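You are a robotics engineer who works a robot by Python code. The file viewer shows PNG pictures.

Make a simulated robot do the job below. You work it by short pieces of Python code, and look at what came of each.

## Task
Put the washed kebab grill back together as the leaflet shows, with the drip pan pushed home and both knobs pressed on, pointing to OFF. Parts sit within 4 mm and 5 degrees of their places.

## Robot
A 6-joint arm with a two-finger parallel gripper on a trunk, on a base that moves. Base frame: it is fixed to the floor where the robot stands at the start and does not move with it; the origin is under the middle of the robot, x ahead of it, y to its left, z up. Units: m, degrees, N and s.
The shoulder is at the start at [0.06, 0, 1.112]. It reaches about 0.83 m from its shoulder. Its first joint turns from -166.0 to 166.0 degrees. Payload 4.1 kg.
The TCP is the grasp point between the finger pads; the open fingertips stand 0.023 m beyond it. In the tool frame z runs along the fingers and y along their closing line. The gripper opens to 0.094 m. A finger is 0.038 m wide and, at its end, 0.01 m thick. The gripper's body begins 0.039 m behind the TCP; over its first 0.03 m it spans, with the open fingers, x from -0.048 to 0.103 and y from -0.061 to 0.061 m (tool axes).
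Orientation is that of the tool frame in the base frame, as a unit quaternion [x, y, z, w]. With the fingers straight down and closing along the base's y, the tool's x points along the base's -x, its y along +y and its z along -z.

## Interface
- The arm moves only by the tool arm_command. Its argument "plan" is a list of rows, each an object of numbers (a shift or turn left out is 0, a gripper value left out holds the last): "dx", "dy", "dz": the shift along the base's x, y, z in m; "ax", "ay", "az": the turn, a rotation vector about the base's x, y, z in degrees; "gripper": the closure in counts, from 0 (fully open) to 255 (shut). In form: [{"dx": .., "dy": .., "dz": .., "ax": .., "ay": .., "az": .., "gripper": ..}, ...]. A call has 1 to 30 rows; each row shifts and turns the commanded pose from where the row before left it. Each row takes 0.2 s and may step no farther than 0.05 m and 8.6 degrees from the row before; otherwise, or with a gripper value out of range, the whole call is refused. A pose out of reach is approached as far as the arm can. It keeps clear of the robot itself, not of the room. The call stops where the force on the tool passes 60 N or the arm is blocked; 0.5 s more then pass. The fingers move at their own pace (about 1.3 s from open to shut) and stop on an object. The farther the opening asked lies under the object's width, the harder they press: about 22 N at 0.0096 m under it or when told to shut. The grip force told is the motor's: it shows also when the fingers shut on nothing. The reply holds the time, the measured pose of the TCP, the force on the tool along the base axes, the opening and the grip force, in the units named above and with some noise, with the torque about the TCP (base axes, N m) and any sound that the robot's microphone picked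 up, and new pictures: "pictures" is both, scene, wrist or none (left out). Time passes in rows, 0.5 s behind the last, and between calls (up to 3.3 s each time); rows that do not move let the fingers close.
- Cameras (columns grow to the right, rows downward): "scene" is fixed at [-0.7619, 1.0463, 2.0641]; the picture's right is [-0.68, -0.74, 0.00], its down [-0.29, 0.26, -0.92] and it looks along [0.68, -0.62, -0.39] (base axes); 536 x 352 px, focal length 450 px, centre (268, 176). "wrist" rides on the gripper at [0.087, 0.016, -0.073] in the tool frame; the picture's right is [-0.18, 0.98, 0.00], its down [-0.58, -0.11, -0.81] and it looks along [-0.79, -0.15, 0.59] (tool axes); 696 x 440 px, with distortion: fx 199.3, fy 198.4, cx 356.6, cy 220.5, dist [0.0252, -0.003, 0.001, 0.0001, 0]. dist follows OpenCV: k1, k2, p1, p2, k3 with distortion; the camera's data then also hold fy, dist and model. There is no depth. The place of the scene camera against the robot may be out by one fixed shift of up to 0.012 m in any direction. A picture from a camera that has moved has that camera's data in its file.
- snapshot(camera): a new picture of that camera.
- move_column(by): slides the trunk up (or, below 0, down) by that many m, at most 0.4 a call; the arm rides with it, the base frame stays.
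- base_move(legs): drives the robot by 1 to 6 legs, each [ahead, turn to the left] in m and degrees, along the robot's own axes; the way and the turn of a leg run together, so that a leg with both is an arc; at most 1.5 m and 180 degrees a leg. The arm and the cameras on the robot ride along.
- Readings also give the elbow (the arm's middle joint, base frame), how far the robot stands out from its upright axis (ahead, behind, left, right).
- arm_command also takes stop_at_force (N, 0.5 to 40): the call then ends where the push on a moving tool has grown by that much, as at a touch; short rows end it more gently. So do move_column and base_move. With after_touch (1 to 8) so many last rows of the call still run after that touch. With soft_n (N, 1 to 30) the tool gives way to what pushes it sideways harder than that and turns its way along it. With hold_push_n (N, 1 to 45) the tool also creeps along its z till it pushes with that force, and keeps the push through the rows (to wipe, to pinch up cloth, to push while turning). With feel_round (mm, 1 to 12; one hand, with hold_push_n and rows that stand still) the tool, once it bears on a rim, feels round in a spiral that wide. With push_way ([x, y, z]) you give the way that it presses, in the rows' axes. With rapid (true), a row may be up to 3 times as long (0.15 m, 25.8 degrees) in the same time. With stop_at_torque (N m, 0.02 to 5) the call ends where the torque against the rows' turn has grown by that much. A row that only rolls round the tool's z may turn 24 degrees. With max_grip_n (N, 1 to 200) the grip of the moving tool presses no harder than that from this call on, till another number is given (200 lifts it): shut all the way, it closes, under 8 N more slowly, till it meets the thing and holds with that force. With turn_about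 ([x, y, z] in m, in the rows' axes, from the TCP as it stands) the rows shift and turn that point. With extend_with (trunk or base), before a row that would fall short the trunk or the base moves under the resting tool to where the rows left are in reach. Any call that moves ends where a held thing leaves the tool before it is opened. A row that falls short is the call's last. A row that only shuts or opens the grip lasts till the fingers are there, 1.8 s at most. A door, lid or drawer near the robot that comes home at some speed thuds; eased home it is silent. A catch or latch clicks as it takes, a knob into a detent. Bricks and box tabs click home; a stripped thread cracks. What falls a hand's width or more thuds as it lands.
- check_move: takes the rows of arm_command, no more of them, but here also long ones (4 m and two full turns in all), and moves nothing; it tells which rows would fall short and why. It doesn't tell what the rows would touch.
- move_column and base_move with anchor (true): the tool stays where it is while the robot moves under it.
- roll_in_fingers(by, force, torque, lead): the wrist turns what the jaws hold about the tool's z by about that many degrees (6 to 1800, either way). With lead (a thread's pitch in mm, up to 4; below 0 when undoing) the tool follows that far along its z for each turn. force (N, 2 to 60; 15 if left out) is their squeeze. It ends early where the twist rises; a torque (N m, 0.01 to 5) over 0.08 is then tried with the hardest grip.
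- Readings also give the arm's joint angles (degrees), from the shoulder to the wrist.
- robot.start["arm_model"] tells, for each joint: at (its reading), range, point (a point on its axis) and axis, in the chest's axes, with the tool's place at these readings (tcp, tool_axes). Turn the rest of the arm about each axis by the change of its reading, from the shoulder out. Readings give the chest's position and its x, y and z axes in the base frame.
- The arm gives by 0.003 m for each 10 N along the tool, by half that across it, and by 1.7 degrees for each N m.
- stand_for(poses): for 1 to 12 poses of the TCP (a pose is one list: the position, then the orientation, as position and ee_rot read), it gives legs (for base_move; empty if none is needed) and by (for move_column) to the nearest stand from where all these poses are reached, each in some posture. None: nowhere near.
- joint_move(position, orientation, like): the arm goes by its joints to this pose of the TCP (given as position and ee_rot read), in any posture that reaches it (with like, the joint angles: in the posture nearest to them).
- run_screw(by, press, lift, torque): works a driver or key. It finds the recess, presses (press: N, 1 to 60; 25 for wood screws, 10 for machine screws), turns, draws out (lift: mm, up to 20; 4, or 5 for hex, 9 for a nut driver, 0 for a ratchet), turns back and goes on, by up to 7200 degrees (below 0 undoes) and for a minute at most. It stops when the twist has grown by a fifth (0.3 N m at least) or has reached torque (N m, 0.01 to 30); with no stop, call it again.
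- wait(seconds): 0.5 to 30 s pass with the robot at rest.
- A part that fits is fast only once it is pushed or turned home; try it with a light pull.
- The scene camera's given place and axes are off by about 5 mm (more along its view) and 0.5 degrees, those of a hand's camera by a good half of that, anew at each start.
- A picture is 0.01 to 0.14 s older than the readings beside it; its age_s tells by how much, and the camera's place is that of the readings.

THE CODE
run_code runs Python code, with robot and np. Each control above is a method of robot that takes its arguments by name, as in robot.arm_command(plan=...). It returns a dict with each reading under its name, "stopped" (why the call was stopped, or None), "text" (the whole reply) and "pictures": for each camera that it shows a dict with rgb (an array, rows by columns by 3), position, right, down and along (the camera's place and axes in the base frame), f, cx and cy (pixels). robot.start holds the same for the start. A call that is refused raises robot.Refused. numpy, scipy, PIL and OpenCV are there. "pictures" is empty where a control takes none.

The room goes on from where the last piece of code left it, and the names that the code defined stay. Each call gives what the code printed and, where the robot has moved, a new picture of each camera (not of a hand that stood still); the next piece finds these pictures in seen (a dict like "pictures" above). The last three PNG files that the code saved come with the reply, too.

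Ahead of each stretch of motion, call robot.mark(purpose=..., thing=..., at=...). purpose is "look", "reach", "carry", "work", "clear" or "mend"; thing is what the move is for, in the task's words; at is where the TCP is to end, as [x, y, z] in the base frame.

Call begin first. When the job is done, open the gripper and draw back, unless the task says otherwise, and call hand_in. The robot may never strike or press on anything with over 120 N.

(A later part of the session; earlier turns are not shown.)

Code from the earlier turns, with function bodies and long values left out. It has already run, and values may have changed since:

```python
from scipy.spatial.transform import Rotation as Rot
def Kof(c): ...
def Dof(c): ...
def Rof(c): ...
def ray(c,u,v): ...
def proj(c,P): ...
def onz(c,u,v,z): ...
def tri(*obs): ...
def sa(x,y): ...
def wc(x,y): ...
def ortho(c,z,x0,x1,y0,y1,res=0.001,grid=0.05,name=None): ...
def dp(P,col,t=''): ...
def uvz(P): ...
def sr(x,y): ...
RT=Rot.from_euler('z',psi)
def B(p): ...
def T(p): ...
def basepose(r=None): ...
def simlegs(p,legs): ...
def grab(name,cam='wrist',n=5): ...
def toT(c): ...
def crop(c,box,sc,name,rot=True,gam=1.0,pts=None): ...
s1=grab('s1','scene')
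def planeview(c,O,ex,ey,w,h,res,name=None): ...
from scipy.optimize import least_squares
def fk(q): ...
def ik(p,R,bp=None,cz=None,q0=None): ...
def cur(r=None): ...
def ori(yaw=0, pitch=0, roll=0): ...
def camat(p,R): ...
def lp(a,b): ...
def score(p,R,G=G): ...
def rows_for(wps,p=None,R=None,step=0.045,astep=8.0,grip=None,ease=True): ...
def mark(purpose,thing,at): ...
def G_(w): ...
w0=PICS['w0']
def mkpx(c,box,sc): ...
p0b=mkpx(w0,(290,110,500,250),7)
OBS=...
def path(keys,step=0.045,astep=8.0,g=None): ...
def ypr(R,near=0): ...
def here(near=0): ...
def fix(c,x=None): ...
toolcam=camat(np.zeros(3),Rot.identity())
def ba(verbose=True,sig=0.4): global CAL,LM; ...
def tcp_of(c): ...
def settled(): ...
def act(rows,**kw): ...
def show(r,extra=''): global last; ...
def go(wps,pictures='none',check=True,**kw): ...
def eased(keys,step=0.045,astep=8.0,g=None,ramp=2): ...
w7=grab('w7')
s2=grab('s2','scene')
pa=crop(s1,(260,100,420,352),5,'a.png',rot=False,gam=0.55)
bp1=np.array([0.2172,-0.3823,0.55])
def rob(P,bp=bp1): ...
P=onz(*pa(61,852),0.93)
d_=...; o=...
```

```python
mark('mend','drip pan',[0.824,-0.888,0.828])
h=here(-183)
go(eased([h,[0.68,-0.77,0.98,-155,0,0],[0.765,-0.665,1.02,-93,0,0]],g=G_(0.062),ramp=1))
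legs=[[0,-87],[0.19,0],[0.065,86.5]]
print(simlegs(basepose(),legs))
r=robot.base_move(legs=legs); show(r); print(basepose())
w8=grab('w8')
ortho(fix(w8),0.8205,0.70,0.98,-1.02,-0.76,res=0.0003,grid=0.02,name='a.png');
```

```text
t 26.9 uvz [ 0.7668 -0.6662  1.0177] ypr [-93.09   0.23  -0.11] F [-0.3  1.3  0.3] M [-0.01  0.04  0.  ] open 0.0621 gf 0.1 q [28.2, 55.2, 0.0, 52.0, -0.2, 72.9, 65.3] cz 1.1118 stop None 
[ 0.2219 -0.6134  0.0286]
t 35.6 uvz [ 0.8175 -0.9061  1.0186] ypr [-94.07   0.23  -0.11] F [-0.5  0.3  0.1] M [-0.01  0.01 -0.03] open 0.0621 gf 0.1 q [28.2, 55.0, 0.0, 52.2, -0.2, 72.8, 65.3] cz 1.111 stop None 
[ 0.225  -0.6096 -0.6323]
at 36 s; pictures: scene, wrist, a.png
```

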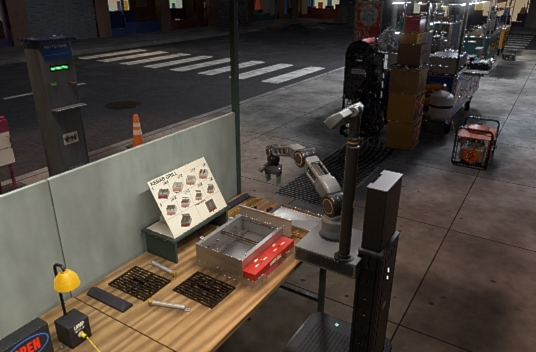

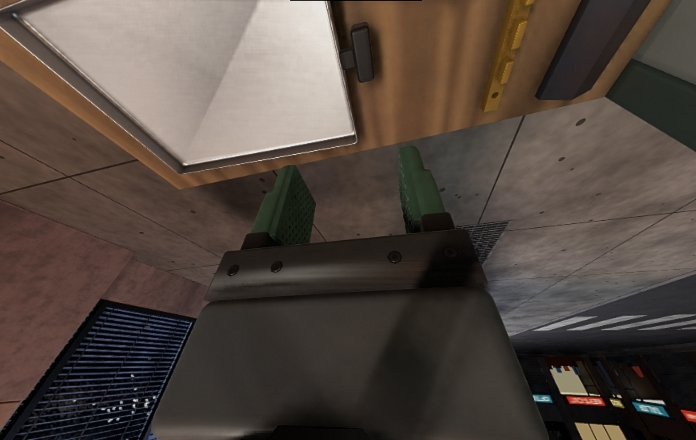

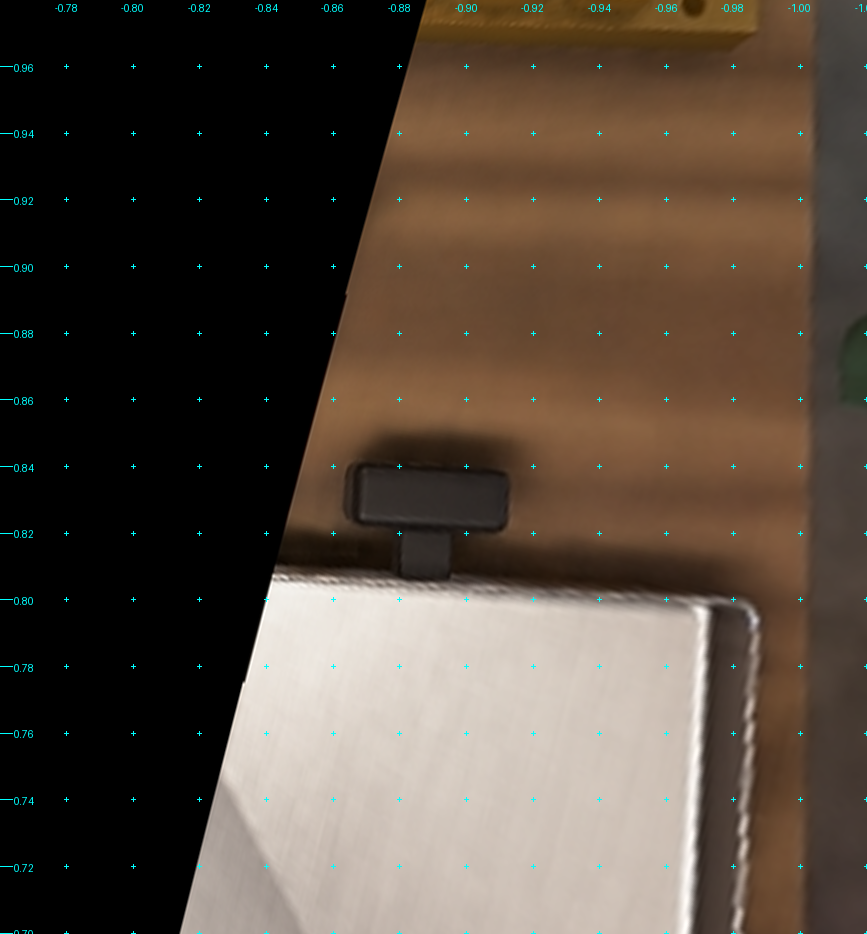

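```python
go([([0.8215,-0.889,0.90],ori(-93.3)),([0.8215,-0.889,0.85],None,dict(step=0.025))])
go([([0.8215,-0.889,0.8277],ori(-93.3))],step=0.008)
act([dict(g=255)])
w9=grab('w9'); pg,Rg=tcp_of(w9); print(pg,ypr(Rg))
mark('carry','drip pan',[0.42,-0.372,0.832])
act([dict(z=0.004),dict(z=0.008),dict(z=0.008),dict(z=0.005),{},{},{},{}])
w10=grab('w10')
a=w9['rgb'].astype(float).mean(2); b=w10['rgb'].astype(float).mean(2)
c=dict(w10); c['rgb']=np.stack([a,b,b],2).clip(0,255).astype(np.uint8)
pa=crop(c,(0,0,450,300),3,'a.png',gam=0.7)
```

```text
t 37.1 uvz [ 0.8216 -0.8865  0.8504] ypr [-93.66   0.32  -0.03] F [-0.4  0.7  0.3] M [-0.   -0.01  0.01] open 0.0621 gf 0.0 q [26.5, 69.7, 0.0, 54.5, -0.2, 55.7, 66.6] cz 1.111 stop None 
t 38.2 uvz [ 0.8228 -0.8896  0.8264] ypr [-93.09  -0.48   0.05] F [-0.1 -0.3  0.8] M [-0.01 -0.02  0.01] open 0.062 gf 0.1 q [27.0, 73.2, 0.0, 51.8, 0.6, 55.2, 65.2] cz 1.111 stop None 
t 39.1 uvz [ 0.8228 -0.8896  0.8265] ypr [-93.09  -0.57  -0.02] F [-0.5 -0.3  0.4] M [ 0.01 -0.01  0.02] open 0.0377 gf 22.4 q [27.0, 73.2, 0.0, 51.7, 0.5, 55.4, 65.2] cz 1.111 stop None 
   >> mean force: [-0.17, -0.14, 0.7]
[ 0.8207 -0.8894  0.8265] [np.float64(-93.18671260877298), np.float64(-0.6151165388578695), np.float64(0.04240894260363401)]
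t 41.4 uvz [ 0.8209 -0.8894  0.852 ] ypr [-93.18  -0.46   0.22] F [-0.2 -0.1 -4.2] M [-0.06 -0.54 -0.02] open 0.0377 gf 21.3 q [27.0, 69.5, 0.0, 54.4, 0.6, 56.1, 65.3] cz 1.111 stop None 
   >> mean force: [-0.25, 0.07, -3.48]
at 41 s; pictures: scene, wrist, a.png
```

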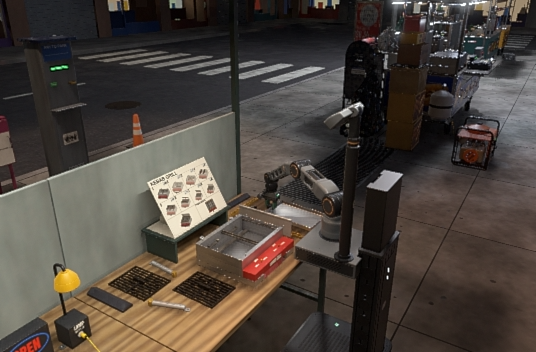

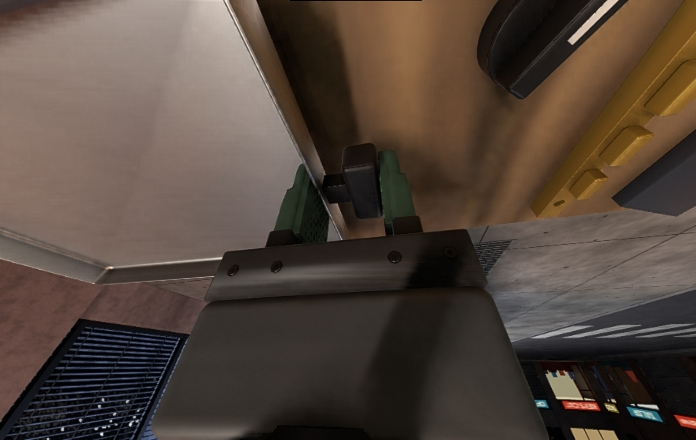

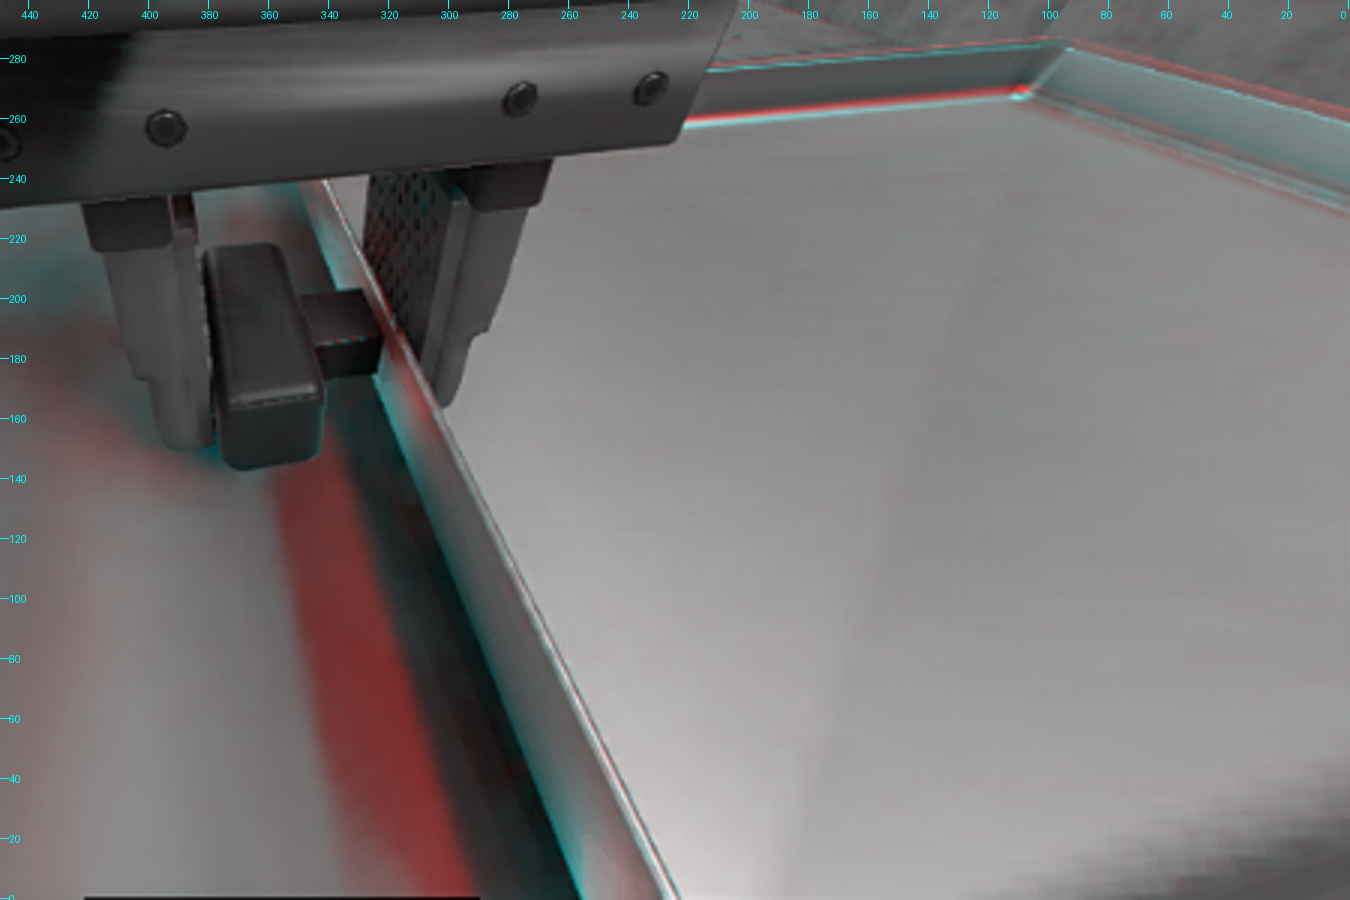

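```python
def edgepos(c,u0,u1,v0,v1):
    g=c['rgb'].astype(float).mean(2)[v0:v1,u0:u1]; out=[]
    for j in range(g.shape[1]):
        col=g[:,j]-np.median(g[:,j]); k=col.argmax(); w=np.clip(col[max(k-2,0):k+3]-col[k]*.5,0,None); out.append(v0+(np.arange(max(k-2,0),max(k-2,0)+len(w))*w).sum()/w.sum())
    return np.mean(out)
r=robot.wait(seconds=4); show(r)
w11=grab('w11')
print([edgepos(c,130,190,255,276) for c in (w9,w10,w11)])
```

```text
t 45.4 uvz [ 0.8208 -0.8894  0.8518] ypr [-93.18  -0.39   0.13] F [ 0.3 -0.5 -2.7] M [-0.04 -0.56 -0.06] open 0.0377 gf 21.6 q [27.0, 69.6, 0.0, 54.3, 0.5, 56.2, 65.3] cz 1.111 stop None 
   >> mean force: [-0.07, 0.14, -3.52]
[np.float64(264.8053050967617), np.float64(262.757498170803), np.float64(262.7398020478209)]
at 45 s; pictures: scene, wrist
```

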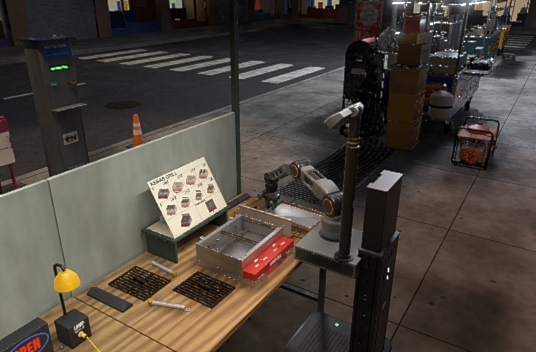

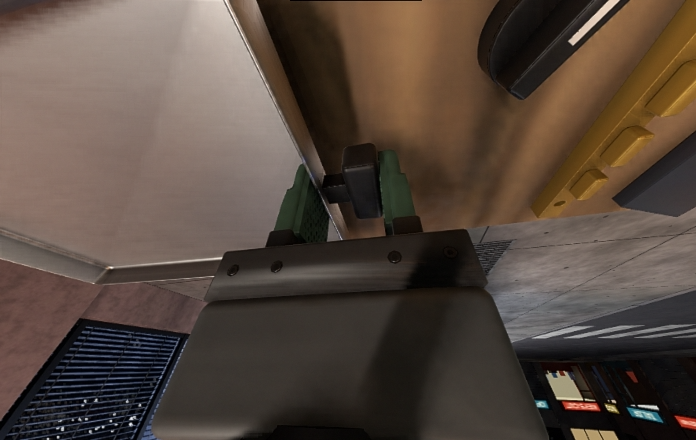

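```python
r=robot.base_move(legs=[[-0.41,0]]); show(r); print(basepose())
w12=grab('w12'); print([edgepos(c,130,190,250,276) for c in (w11,w12)])
```

```text
t 48.0 uvz [ 0.408  -0.8831  0.8515] ypr [-92.93  -0.3    0.2 ] F [-0.3 -0.  -3.1] M [-0.05 -0.57  0.  ] open 0.0377 gf 22.1 q [27.0, 69.5, 0.0, 54.4, 0.5, 56.2, 65.3] cz 1.1109 stop None 
[-0.1893 -0.6045 -0.4434]
[np.float64(262.7649491197993), np.float64(256.14152435426536)]
at 48 s; pictures: scene, wrist
```

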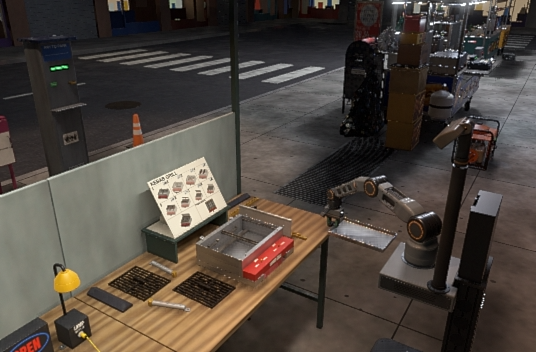

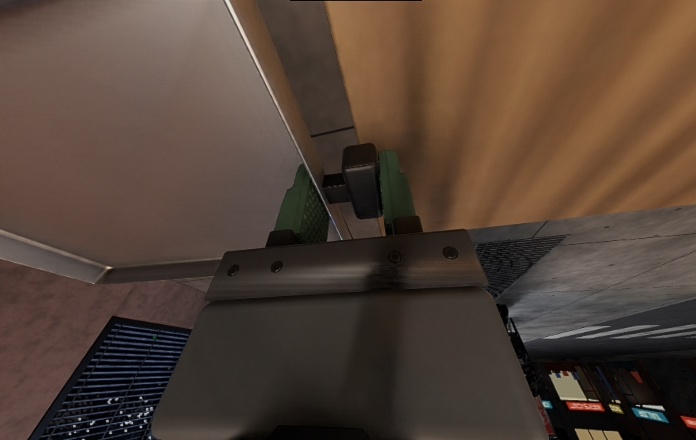

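```python
PANT=np.array([[x,y,z] for x in(-0.1,0.1) for y in (-0.335,-0.017) for z in(0.0265,0.005)])
h=here(-93)
keys=[h,[0.37,-0.82,0.872,-62,0,0],[0.29,-0.70,0.878,-5,0,0],[0.185,-0.54,0.875,45,0,0],[0.125,-0.42,0.862,77,0,0],[0.12,-0.372,0.848,90,0,0]]
wp=eased(keys,step=0.035,astep=8.0); print(len(wp))
for p,R,o in wp[::2]+wp[-1:]:
    C=p+R.apply(PANT); k=C[:,0].argmax()
    print(p,np.round(ypr(R,0)[0]),'umin %.3f'%C[:,0].min(),C[k],'cam',p+R.apply([0.125,0.02,-0.07]),ik(p,R,q0=[0,40,0,100,0,50,0])[0])
print(robot.check_move(plan=rows_for(wp)[:30])['text'])
```

```text
25
[ 0.4049 -0.8777  0.8538] -90.0 umin 0.069 [ 0.3884 -0.7775  0.8277] cam [ 0.4253 -0.7531  0.9244] [26.7 68.   0.  57.   0.4 55.  62.9]
[ 0.389  -0.8508  0.8646] -77.0 umin 0.040 [ 0.3949 -0.952   0.838 ] cam [ 0.3803 -0.7247  0.9349] [25.  61.3  0.  68.4  0.1 50.3 51.5]
[ 0.3688 -0.8181  0.8722] -61.0 umin 0.027 [ 0.4023 -0.9139  0.8457] cam [ 0.3259 -0.699   0.9422] [22.7 55.1  0.  79.6 -0.  45.4 37.9]
[ 0.3482 -0.7865  0.8749] -45.0 umin 0.040 [ 0.4067 -0.8694  0.8484] cam [ 0.2743 -0.6837  0.9449] [20.4 50.2  0.  88.9 -0.  40.9 24.4]
[ 0.327  -0.7549  0.8768] -29.0 umin 0.076 [ 0.4059 -0.8186  0.8503] cam [ 0.2277 -0.6763  0.9468] [17.7 45.9  0.  97.3 -0.  36.8 11.1]
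[ 0.3036 -0.7203  0.8779] -13.0 umin 0.129 [ 0.3969 -0.76    0.8514] cam [ 0.1866 -0.672   0.9479] [ 14.5  42.    0.  105.4  -0.   32.7  -1.6]
[ 0.2762 -0.6796  0.8779] 3.0 umin 0.177 [ 0.3911 -1.0098  0.8514] cam [ 0.1505 -0.6652  0.9479] [ 10.   38.    0.  113.7  -0.   28.3 -13. ]
[ 0.2427 -0.6307  0.8773] 18.0 umin 0.153 [ 0.4437 -0.9168  0.8508] cam [ 0.1178 -0.6514  0.9473] [  3.5  34.2   0.  122.3  -0.   23.5 -22.4]
[ 0.2072 -0.5769  0.8761] 34.0 umin 0.134 [ 0.4789 -0.7968  0.8496] cam [ 0.0927 -0.631   0.9461] [ -5.2  31.2   0.  129.6  -0.   19.2 -29.6]
[ 0.1737 -0.5211  0.8741] 50.0 umin 0.123 [ 0.4954 -0.658   0.8476] cam [ 0.0785 -0.6045  0.9441] [-15.9  29.6   0.  134.2  -0.   16.2 -34.8]
[ 0.139  -0.4613  0.8682] 66.0 umin 0.114 [ 0.4858 -0.5054  0.8417] cam [ 0.0702 -0.5675  0.9382] [-28.6  30.    0.  136.   -0.   14.  -37.9]
[ 0.1222 -0.4013  0.8576] 82.0 umin 0.125 [ 0.4678 -0.3487  0.8311] cam [ 0.0851 -0.5223  0.9276] [-39.4  33.5   0.  131.7  -0.   14.8 -43. ]
[ 0.12  -0.372  0.848] 90.0 umin 0.137 [ 0.455  -0.272   0.8215] cam [ 0.1   -0.497  0.918] [-43.5  36.7   0.  127.7  -0.   15.6 -46.9]
[ 0.12  -0.372  0.848] 90.0 umin 0.137 [ 0.455  -0.272   0.8215] cam [ 0.1   -0.497  0.918] [-43.5  36.7   0.  127.7  -0.   15.6 -46.9]
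every row is in reach
at 48 s; pictures: scene, wrist
```

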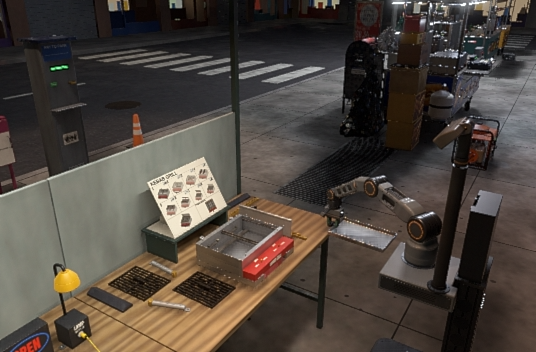

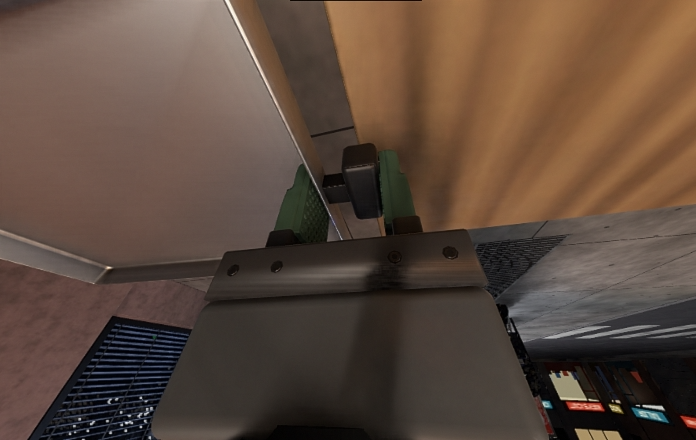

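```python
keys=[h,[0.37,-0.82,0.872,-62,0,0],[0.27,-0.70,0.878,-5,0,0],[0.15,-0.55,0.878,45,0,0],[0.108,-0.43,0.865,77,0,0],[0.12,-0.372,0.848,90,0,0]]
wp=eased(keys,step=0.035,astep=8.0); print(len(wp),max((p+R.apply(PANT))[:,0].max() for p,R,o in wp),min((p+R.apply([0.125,0.02,-0.07]))[0] for p,R,o in wp))
go(wp)
w13=grab('w13'); s3=grab('s3','scene')
pa=crop(w13,(0,0,300,330),4,'a.png',gam=0.7)
```

```text
26 0.46421806508832303 0.04445273231826101
t 54.1 uvz [ 0.1193 -0.3717  0.8484] ypr [89.69 -0.19  0.43] F [-0.3 -0.4 -3.2] M [-0.02  0.59  0.03] open 0.038 gf 21.9 q [-43.7, 36.7, 0.0, 127.5, 0.5, 16.2, -46.9] cz 1.1109 stop None
at 54 s; pictures: scene, wrist, a.png
```

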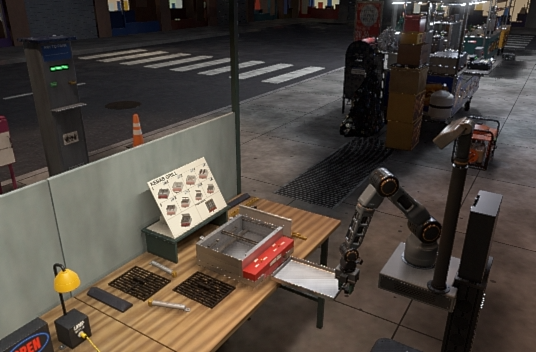

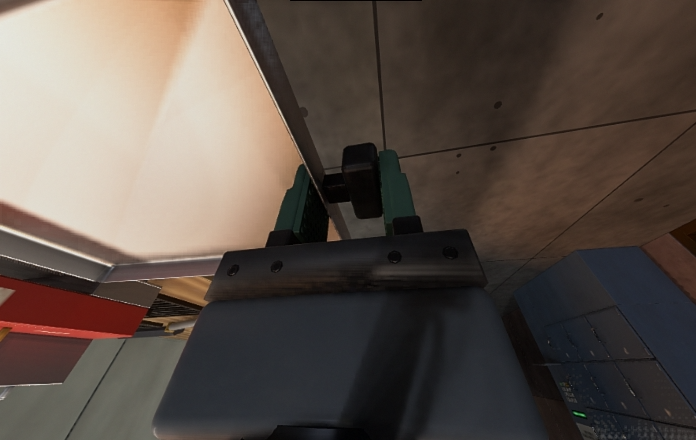

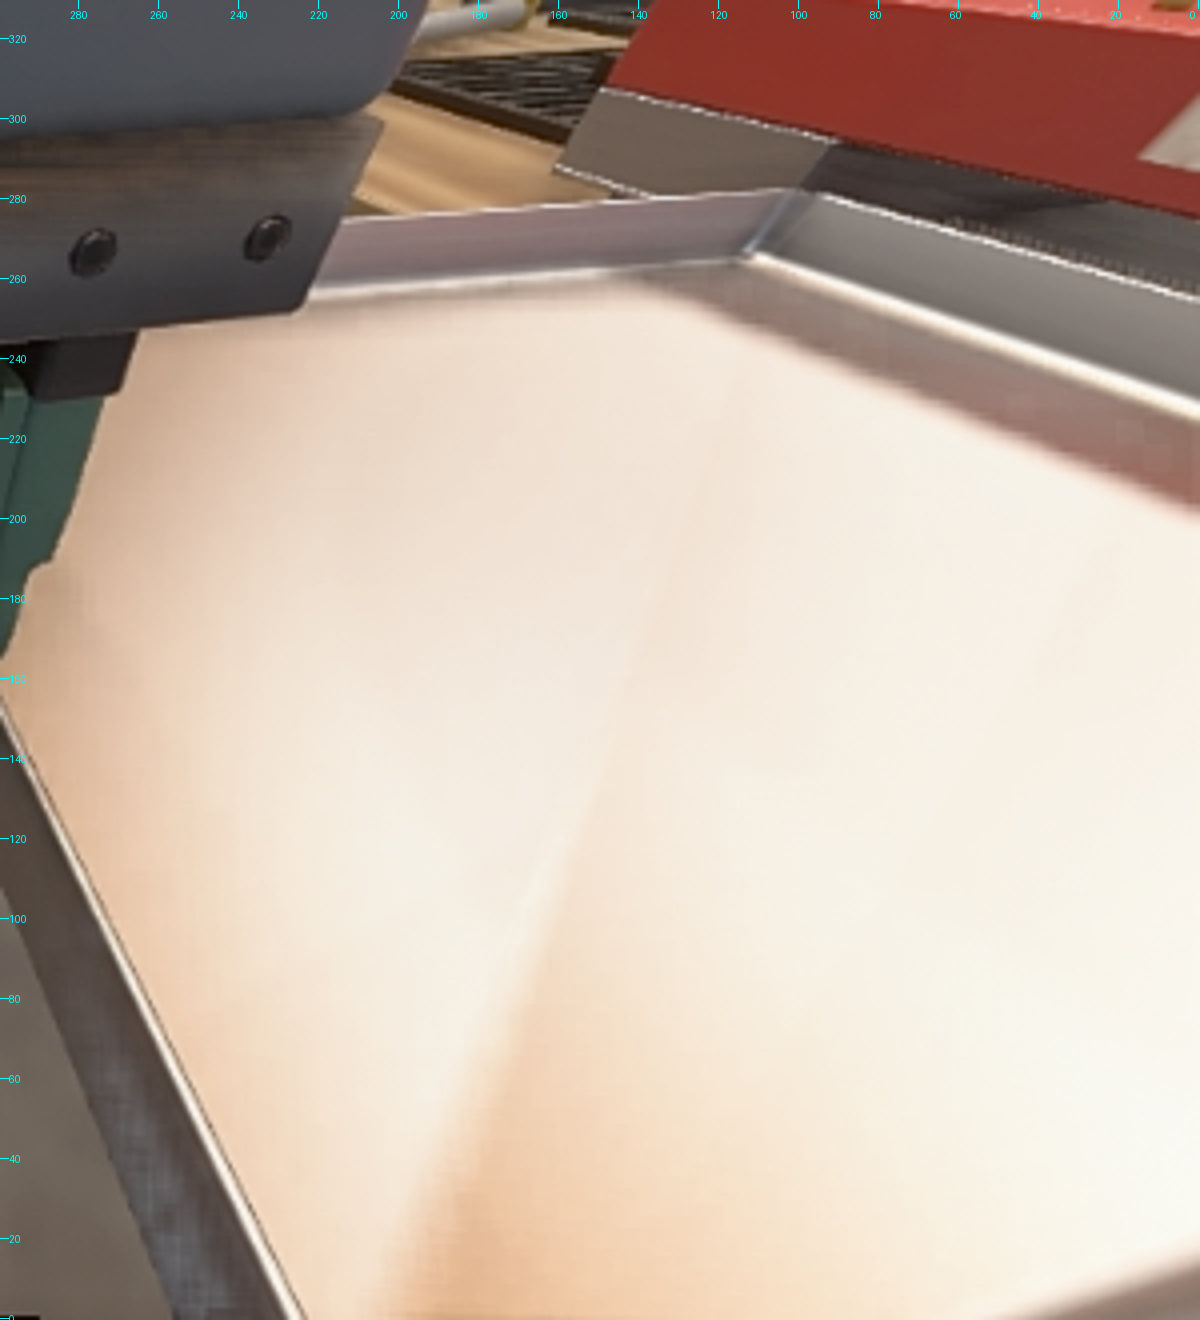

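```python
pa=crop(w13,(0,215,230,335),6.5,'a.png',gam=0.8)
pb=crop(w9,(0,215,230,335),6.5,'b.png',gam=0.8)
pc=crop(w13,(0,300,200,400),7,'c.png',gam=0.7)
```

```text
at 54 s; pictures: a.png, b.png, c.png
```

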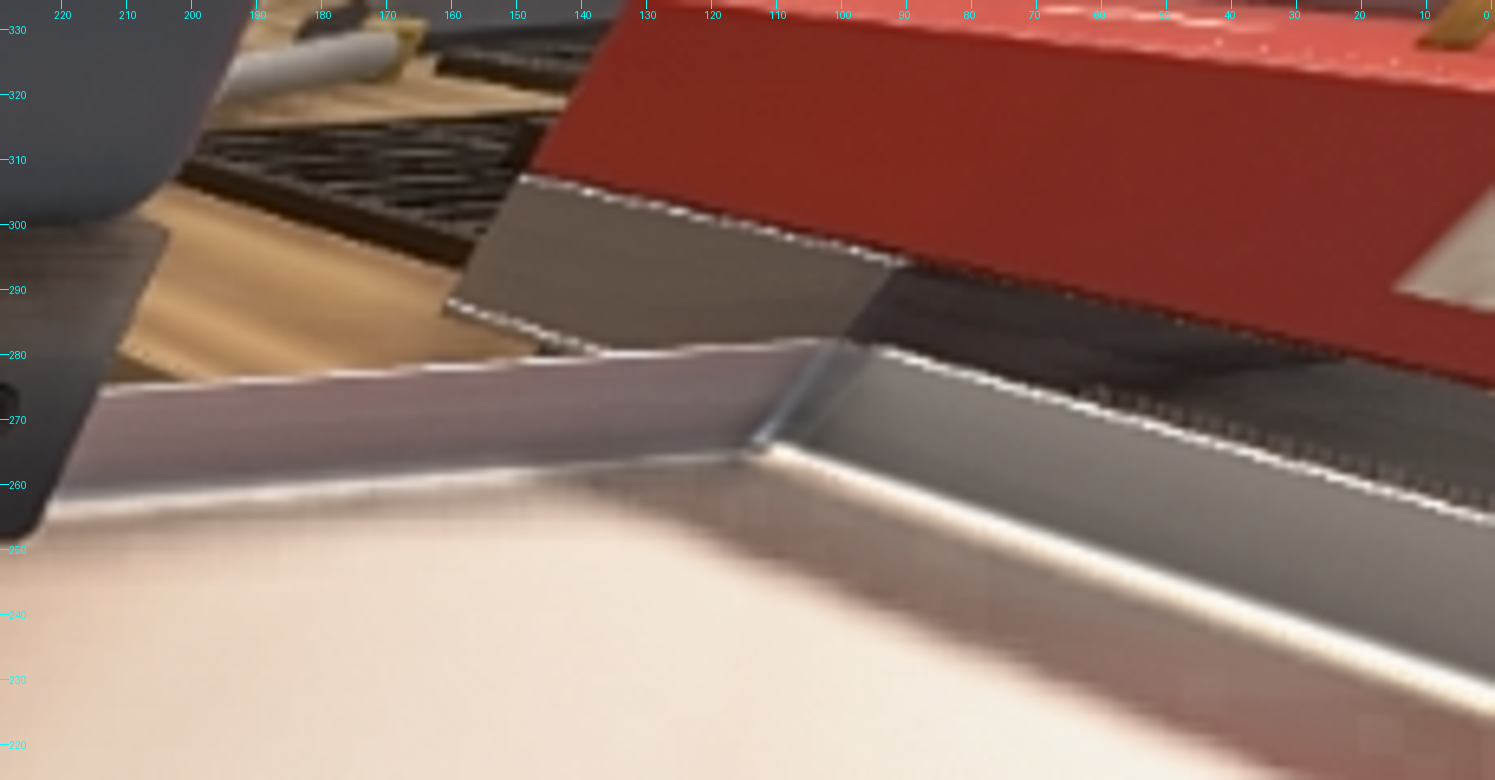

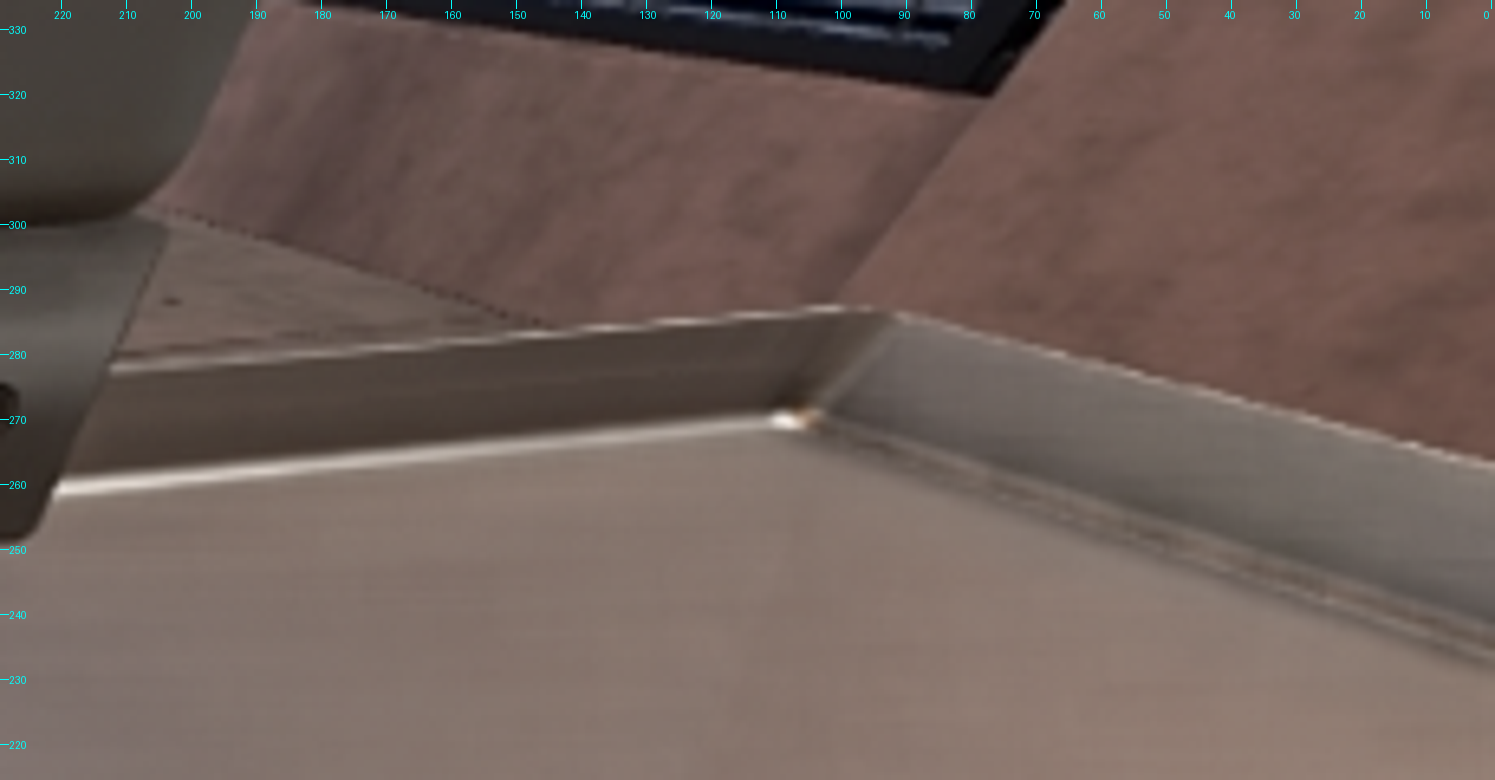

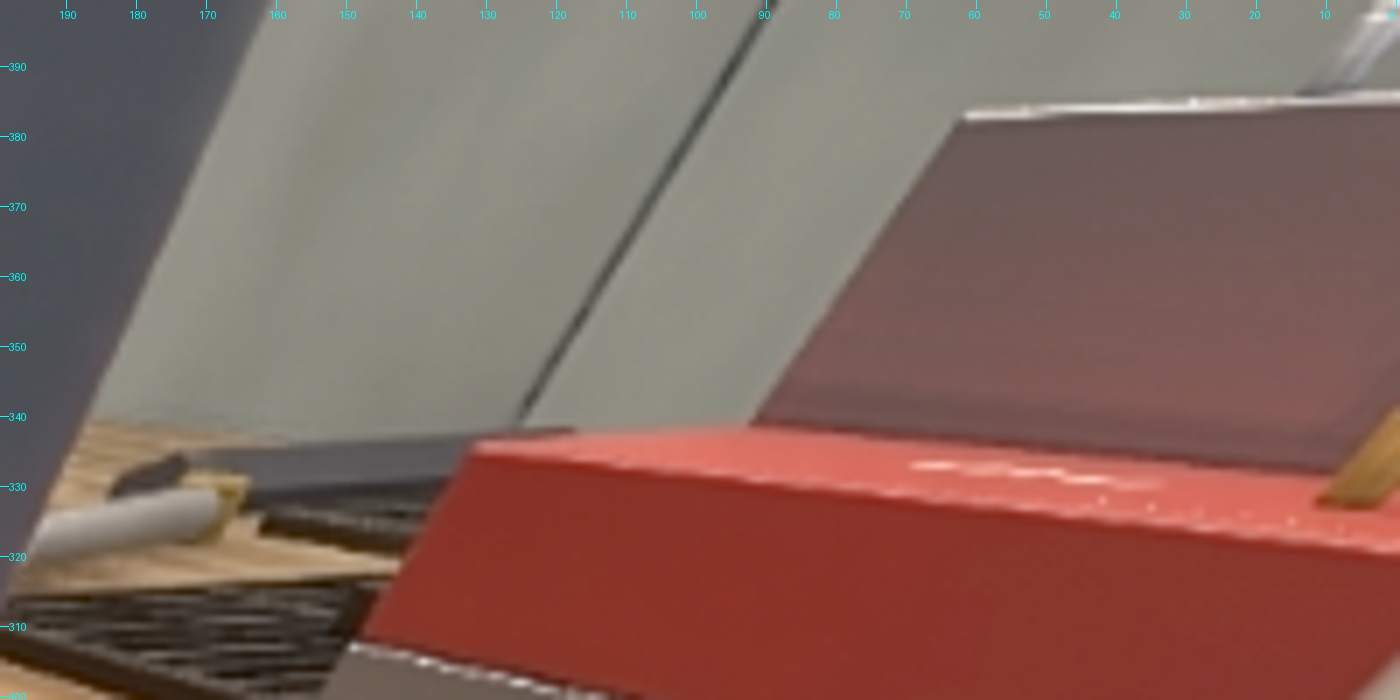

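```python
OBS['redFLtop']=[pc(472,445),p0b(177,748)]
OBS['redFLbot']=[pa(524,172),p0b(216,812)]
OBS['bodyFLbot']=[pa(441,313),p0b(252,877)]
OBS['rimFL']=[pc(963,113),p0b(115,473)]
OBS['redBL']=[pc(750,426),p0b(173,578)]
ba()
def onu(c,x,y,u):
    o,d=ray(fix(c),x,y); return o+d*(u-o[0])/d[0]
def onv(c,x,y,v):
    o,d=ray(fix(c),x,y); return o+d*(v-o[1])/d[1]
def onZ(c,x,y,z): return onz(fix(c),x,y,z)
uF=0.486
print('slot TL',onu(*pa(905,263),uF),'slot L',onu(*pa(846,336),uF),'slot top',onu(*pa(1490,388),uF),'floor top',onu(*pa(448,302),uF))
print('slot R',onu(*p0b(1020,510),uF-.001),onu(*p0b(1022,562),uF-.001), 'front R',onu(*p0b(1189,385),uF-.001),onu(*p0b(1182,448),uF-.001))
# pan pose in tool frame
pg,Rg=tcp_of(w9); p13,R13=tcp_of(w13)
A=[onZ(*pb(*xy),0.8215) for xy in [(125,369),(500,335),(800,310),(920,320),(1200,392),(1480,463)]]
print(np.array(A)); At=Rg.inv().apply(np.array(A)-pg); print(At)
obs=[pa(*xy)[1:] for xy in [(120,389),(450,366),(780,343),(885,352),(1200,440),(1480,516)]]
tc=fix(toolcam)
def lined(P,Q,x):
    a=np.array(P);b=np.array(Q); L=proj(tc,[a+(b-a)*t for t in np.linspace(-.2,1.2,200)]); i=np.linalg.norm(L-x,axis=1).argmin(); i=min(i,198); t=L[i+1]-L[i]; t/=np.linalg.norm(t); return t[0]*(x-L[i])[1]-t[1]*(x-L[i])[0]
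def f(x):
    Rr=Rot.from_rotvec(x[:3]); piv=np.array([0,0,0.012]); P=Rr.apply(At-piv)+piv+[0,0,x[3]]
    return [lined(P[0],P[2],np.array(o)) for o in obs[:3]]+[lined(P[3],P[5],np.array(o)) for o in obs[3:]]+[x[3]/0.001*.3,x[2]/0.002*.3]
so=least_squares(f,np.zeros(4),x_scale=0.001,diff_step=None); print(np.degrees(so.x[:3]),so.x[3],so.fun)
Rr=Rot.from_rotvec(so.x[:3]); piv=np.array([0,0,0.012])
# pan corners at grip, table frame
panc=np.array([[0.8045,-0.889,0]])+Rot.from_euler('z',-3.3,degrees=True).apply(np.array([[a,b,c] for a in(0.001,-0.314) for b in(0.099,-0.099) for c in(0.800,0.8215)]))
PT=Rr.apply(Rg.inv().apply(panc-pg)-piv)+piv+[0,0,so.x[3]]
print(p13,ypr(R13)); print(p13+R13.apply(PT))
```

```text
cam in tool [ 0.089   0.0207 -0.0778] dt [ 3.6141  2.0556 -4.8791] +- [0.2404 0.8291 0.7636] drot [0.0459 0.0322 0.0172] +- [0.0959 0.0514 0.0511] fing [ 0.0181  0.0232 -0.0175  0.0179 -0.0274  0.0009] rms 0.7896006470962014
rimFR [ 0.5455 -0.5483  0.9336] [[-0.1, 0.1], [0.1, -0.0], [-0.1, -0.2]]
rimFRin [ 0.5649 -0.5476  0.9339] [[0.0, -0.2], [-0.0, 0.2]]
rimBR [ 0.8162 -0.5507  0.9334] [[0.0, -0.5], [-0.0, 0.8]]
rimBL [ 0.8243 -0.1889  0.9312] [[-0.0, 0.1], [0.0, -0.1]]
rimBLin [ 0.8064 -0.1885  0.9299] [[0.0, -0.4], [-0.0, 0.5]]
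pinFRtop [ 0.5557 -0.5084  0.9436] [[-0.2, 0.3], [0.1, -0.2], [0.3, -0.2]]
jetRtop [ 0.599  -0.4488  0.87  ] [[0.0, -0.0], [-0.0, 0.0]]
jetLtop [ 0.6002 -0.2878  0.8691] [[0.0, -0.1], [-0.0, 0.1]]
bpinRtop [ 0.7684 -0.4511  0.8692] [[-0.2, -0.1], [0.0, 0.2], [0.4, -0.2]]
bpinLtop [ 0.7725 -0.2894  0.8667] [[-0.0, 0.0], [0.0, -0.0]]
barBL [ 0.7606 -0.1945  0.8541] [[0.0, -0.1], [-0.0, 0.1]]
midribB [ 0.798  -0.3716  0.9266] [[-0.0, 0.4], [0.0, -0.5]]
redBR [ 0.5443 -0.5474  0.8831] [[0.1, -0.1], [-0.0, 0.0], [-0.2, 0.1]]
panFarL [ 0.8251 -0.7885  0.8216] [[0.0, -0.0], [-0.0, 0.0]]
panHandle [ 0.8493 -0.8851  0.8194] [[-0.0, 0.1], [0.0, -0.1]]
guardTopNear [ 0.544  -0.6392  0.9341] [[0.1, 0.6], [-0.0, -0.2], [-0.1, -0.5]]
guardBotNear [ 0.5436 -0.6329  0.8335] [[-0.1, -0.0], [-0.0, -0.0], [0.6, 0.1]]
strip1holeFar [ 0.7851 -0.7085  0.8119] [[0.1, 0.1], [0.0, -0.0]]
strip1holeNear [ 0.5054 -0.7065  0.8122] [[-0.1, -0.0], [-0.1, -0.0]]
panNearL [ 0.5098 -0.7671  0.824 ] [[-0.5, -0.7], [0.6, 0.3], [0.1, 2.3]]
panNearR [ 0.4992 -0.9634  0.8223] [[-1.3, 0.4], [-0.6, -0.2]]
tableFR [ 0.4153 -1.0125  0.7987] [[0.0, 0.0], [0.1, -0.1]]
redFLtop [ 0.4794 -0.1903  0.8833] [[0.0, 0.0], [-0.0, 0.0]]
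redFLbot [ 0.4809 -0.1894  0.8456] [[-0.2, -0.0], [0.2, -0.4]]
bodyFLbot [ 0.4782 -0.1909  0.8127] [[0.2, 0.0], [-0.1, 0.3]]
rimFL [ 0.5485 -0.1897  0.9346] [[-0.1, -0.0], [0.2, -0.3]]
redBL [ 0.5486 -0.1903  0.8838] [[-0.1, -0.0], [0.1, -0.2]]
slot TL [ 0.486  -0.2598  0.8435] slot L [ 0.486  -0.2596  0.8289] slot top [ 0.486  -0.3309  0.8446] floor top [ 0.486  -0.1858  0.8132]
slot R [ 0.485  -0.4759  0.837 ] [ 0.485  -0.4772  0.8047] front R [ 0.485  -0.5519  0.873 ] [ 0.485  -0.5519  0.8369]
[[ 0.6337 -0.9775  0.8215]
 [ 0.5573 -0.9743  0.8215]
 [ 0.4931 -0.9706  0.8215]
 [ 0.4799 -0.9611  0.8215]
 [ 0.4816 -0.9257  0.8215]
 [ 0.4821 -0.898   0.8215]]
[[-0.0984 -0.1818  0.0038]
 [-0.0995 -0.2583  0.0037]
 [-0.0994 -0.3227  0.0037]
 [-0.0906 -0.3363  0.0037]
 [-0.0551 -0.3366  0.0041]
 [-0.0275 -0.3376  0.0044]]
[-1.0614  0.0486  0.017 ] 0.0001158164846510895 [ 0.0238  0.0028  0.0343 -0.1247  0.1443 -0.0627  0.0347  0.0446]
[ 0.119  -0.3711  0.8486] [np.float64(89.63484384625528), np.float64(-0.31939104677630525), np.float64(0.40780347263149025)]
[[ 0.1329 -0.4696  0.8212]
 [ 0.1334 -0.4697  0.8427]
 [ 0.1346 -0.2716  0.8221]
 [ 0.1352 -0.2717  0.8436]
 [ 0.4477 -0.4724  0.8134]
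 [ 0.4483 -0.4725  0.8349]
 [ 0.4495 -0.2744  0.8142]
 [ 0.45   -0.2745  0.8357]]
at 54 s; pictures: none, as the robot has not moved
```

```python
p,R=cur(); print(p,ypr(R))
R1=Rot.from_rotvec([0,-1.3,0],degrees=True)*R13
p1=np.array([0.135,-0.3666,0.8465])
print(p1+R1.apply(PT))
go([(p1,R1,dict(astep=0.7))])
pp,RR=settled(); print(pp,ypr(RR)); print((pp+RR.apply(PT))[4:])
```

```text
[ 0.1193 -0.3717  0.8484] [np.float64(89.68795515031235), np.float64(-0.18551626654620018), np.float64(0.43451938510795224)]
[[ 0.1495 -0.4651  0.8195]
 [ 0.1496 -0.4652  0.841 ]
 [ 0.1513 -0.2671  0.8203]
 [ 0.1513 -0.2672  0.8418]
 [ 0.4645 -0.4678  0.8188]
 [ 0.4646 -0.4679  0.8403]
 [ 0.4663 -0.2699  0.8196]
 [ 0.4663 -0.27    0.8411]]
t 55.6 uvz [ 0.1367 -0.3681  0.8465] ypr [89.68 -0.34 -1.26] F [-0.4  0.2 -4. ] M [0.02 0.61 0.01] open 0.038 gf 21.5 q [-42.8, 38.1, 0.0, 124.8, -3.8, 16.3, -43.7] cz 1.1109 stop None 
[ 0.1353 -0.3667  0.8455] [np.float64(89.71327727085036), np.float64(-0.2660895328643702), np.float64(-1.130801915037216)]
[[ 0.465  -0.4674  0.8191]
 [ 0.465  -0.4675  0.8406]
 [ 0.4665 -0.2694  0.8201]
 [ 0.4664 -0.2695  0.8416]]
at 56 s; pictures: scene, wrist
```

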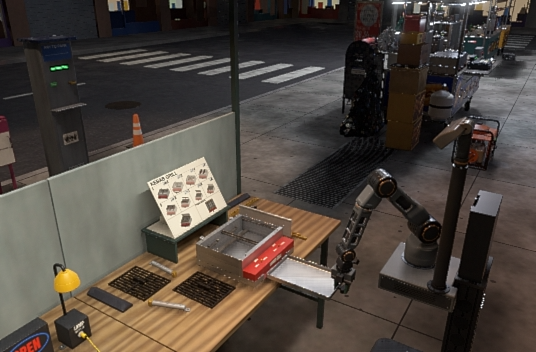

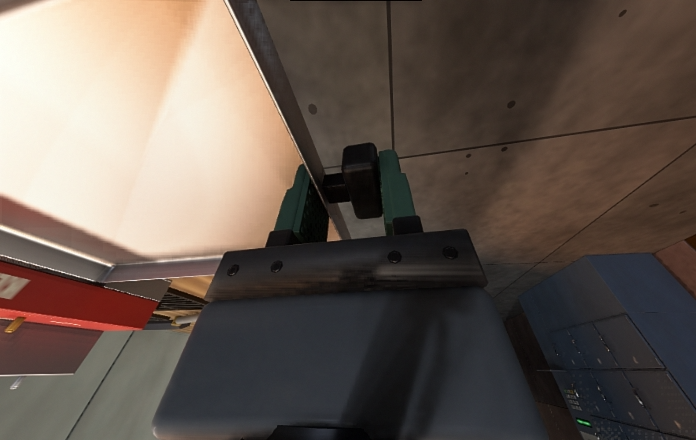

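```python
def cur(r=None):
    if r is None: return settled()
    return T(r['position']), RT.inv()*Rot.from_quat(r['ee_rot'])
GY=-0.5
gu=Rot.from_euler('z',GY,degrees=True).apply([1,0,0]); gv=Rot.from_euler('z',GY,degrees=True).apply([0,1,0])
p,R=cur()
go([(p+gu*0.055,None)],step=0.005,stop_at_force=4)
w14=grab('w14')
pa=crop(w14,(0,200,260,400),5,'a.png',gam=0.8)
```

```text
t 58.3 uvz [ 0.1899 -0.3683  0.8478] ypr [90.1  -0.09 -1.21] F [-1.   1.9 -3.9] M [-0.    0.65  0.49] open 0.038 gf 21.3 q [-37.3, 41.5, 0.0, 116.2, -2.5, 21.4, -50.9] cz 1.1109 stop None
at 58 s; pictures: scene, wrist, a.png
```

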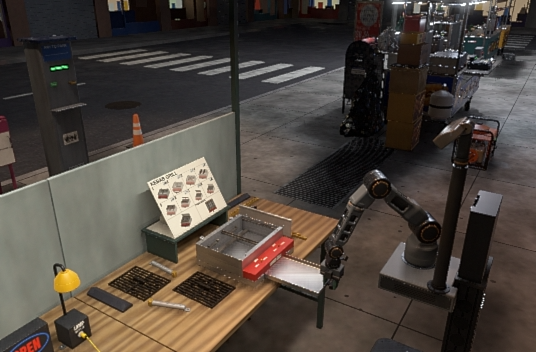

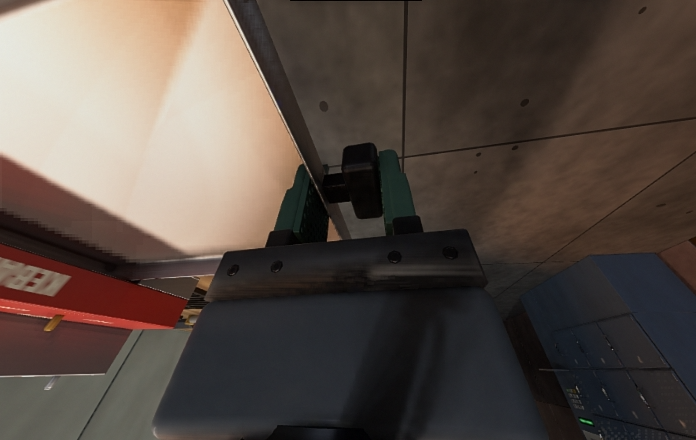

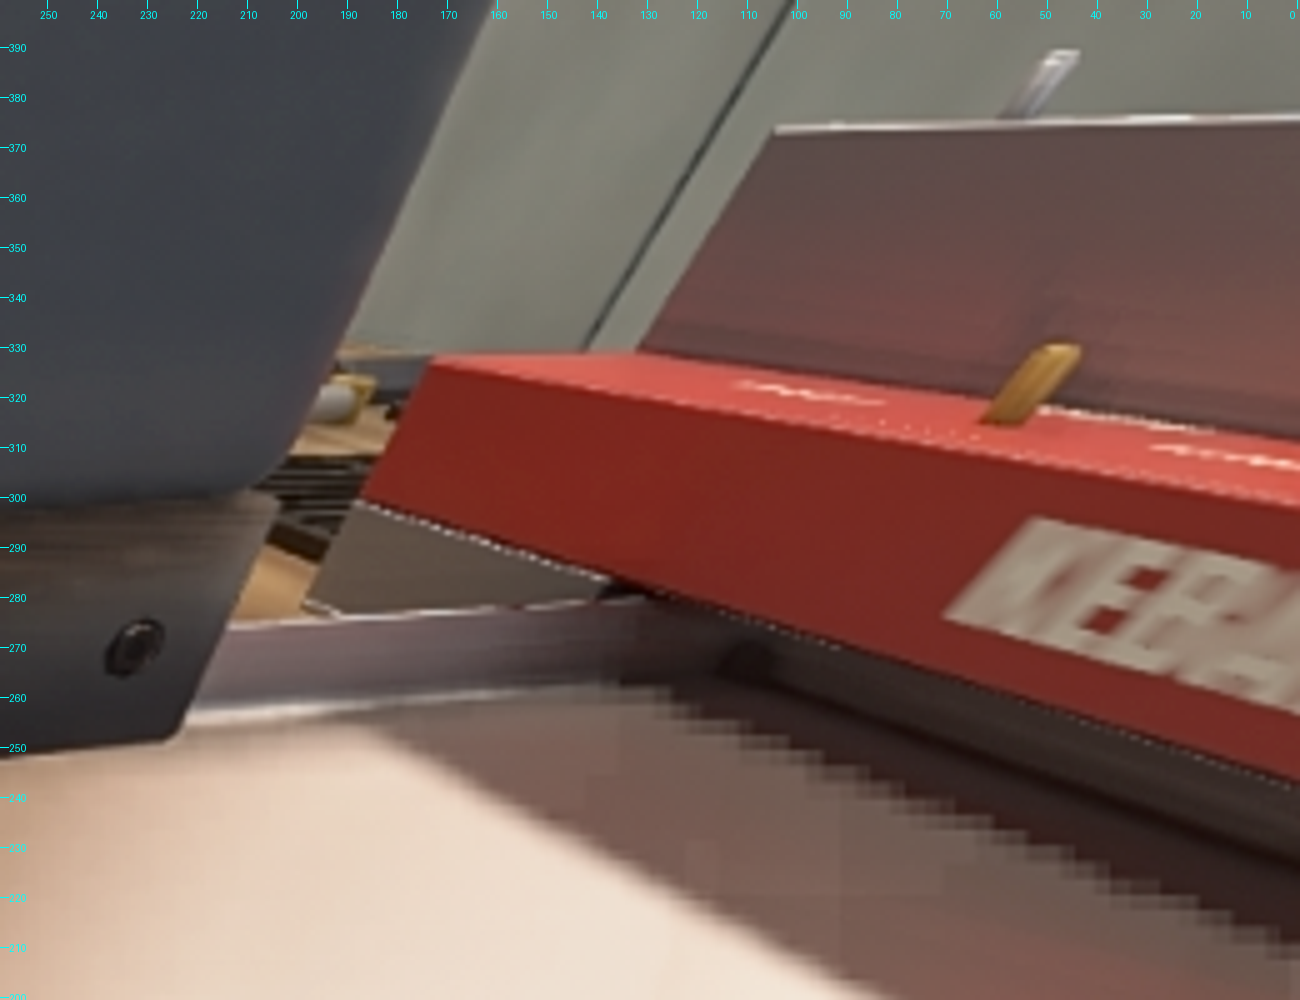

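```python
OBS['redFLtop'].append(pa(433,357)); OBS['redFLbot'].append(pa(359,497)); OBS['rimFL'].append(pa(773,127)); OBS['redBL'].append(pa(636,351)); OBS['bodyFLbot'].append(pa(301,611))
for k in ('redFLtop','redFLbot','rimFL','redBL','bodyFLbot'): print(k,*tri(*[(fix(c),u,v) for c,u,v in OBS[k]]))
p14w=mkpx(w14,(0,200,260,400),5)
print('slot TL',onu(*pa(612,582),0.479))
p,R=cur(); print(p,ypr(R)); print((p+R.apply(PT))[4:])
go([(p+gu*0.02+[0,0.0025,-0.001],None),(p+gu*0.10+[0,0.003,-0.002],None)],step=0.005,stop_at_force=6)
p,R=cur(); print(p,ypr(R)); print((p+R.apply(PT))[4:])
```

```text
redFLtop [ 0.4796 -0.1902  0.8831] [[0.0, -0.2], [-0.0, 0.0], [-0.0, 0.2]]
redFLbot [ 0.481  -0.1893  0.8456] [[-0.2, -0.0], [0.2, -0.3], [-0.5, 0.1]]
rimFL [ 0.5489 -0.1894  0.9343] [[0.1, -0.4], [0.3, -0.3], [-1.2, 0.7]]
redBL [ 0.5488 -0.19    0.8835] [[0.1, -0.2], [0.2, -0.3], [-0.8, 0.4]]
bodyFLbot [ 0.4787 -0.1906  0.8116] [[0.5, -0.6], [-0.1, 0.2], [-0.1, 0.6]]
slot TL [ 0.479  -0.2632  0.8439]
[ 0.1901 -0.3677  0.8459] [np.float64(89.98284748893958), np.float64(-0.17983872779815718), np.float64(-1.1448555646260021)]
[[ 0.5203 -0.4669  0.8194]
 [ 0.5203 -0.467   0.8409]
 [ 0.5208 -0.2689  0.8207]
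 [ 0.5208 -0.269   0.8422]]
t 63.1 uvz [ 0.2908 -0.3652  0.8432] ypr [89.52 -0.29 -1.51] F [-0.2  0.2 -2.6] M [-0.11  0.42  0.  ] open 0.038 gf 22.0 q [-30.4, 50.6, 0.0, 95.9, -1.6, 32.2, -58.3] cz 1.1109 stop None 
[ 0.2912 -0.3666  0.843 ] [np.float64(89.4994827307683), np.float64(-0.1741496219391945), np.float64(-1.3756692550829943)]
[[ 0.6208 -0.4685  0.8178]
 [ 0.6206 -0.4686  0.8393]
 [ 0.6229 -0.2705  0.8191]
 [ 0.6228 -0.2706  0.8406]]
at 63 s; pictures: scene, wrist
```

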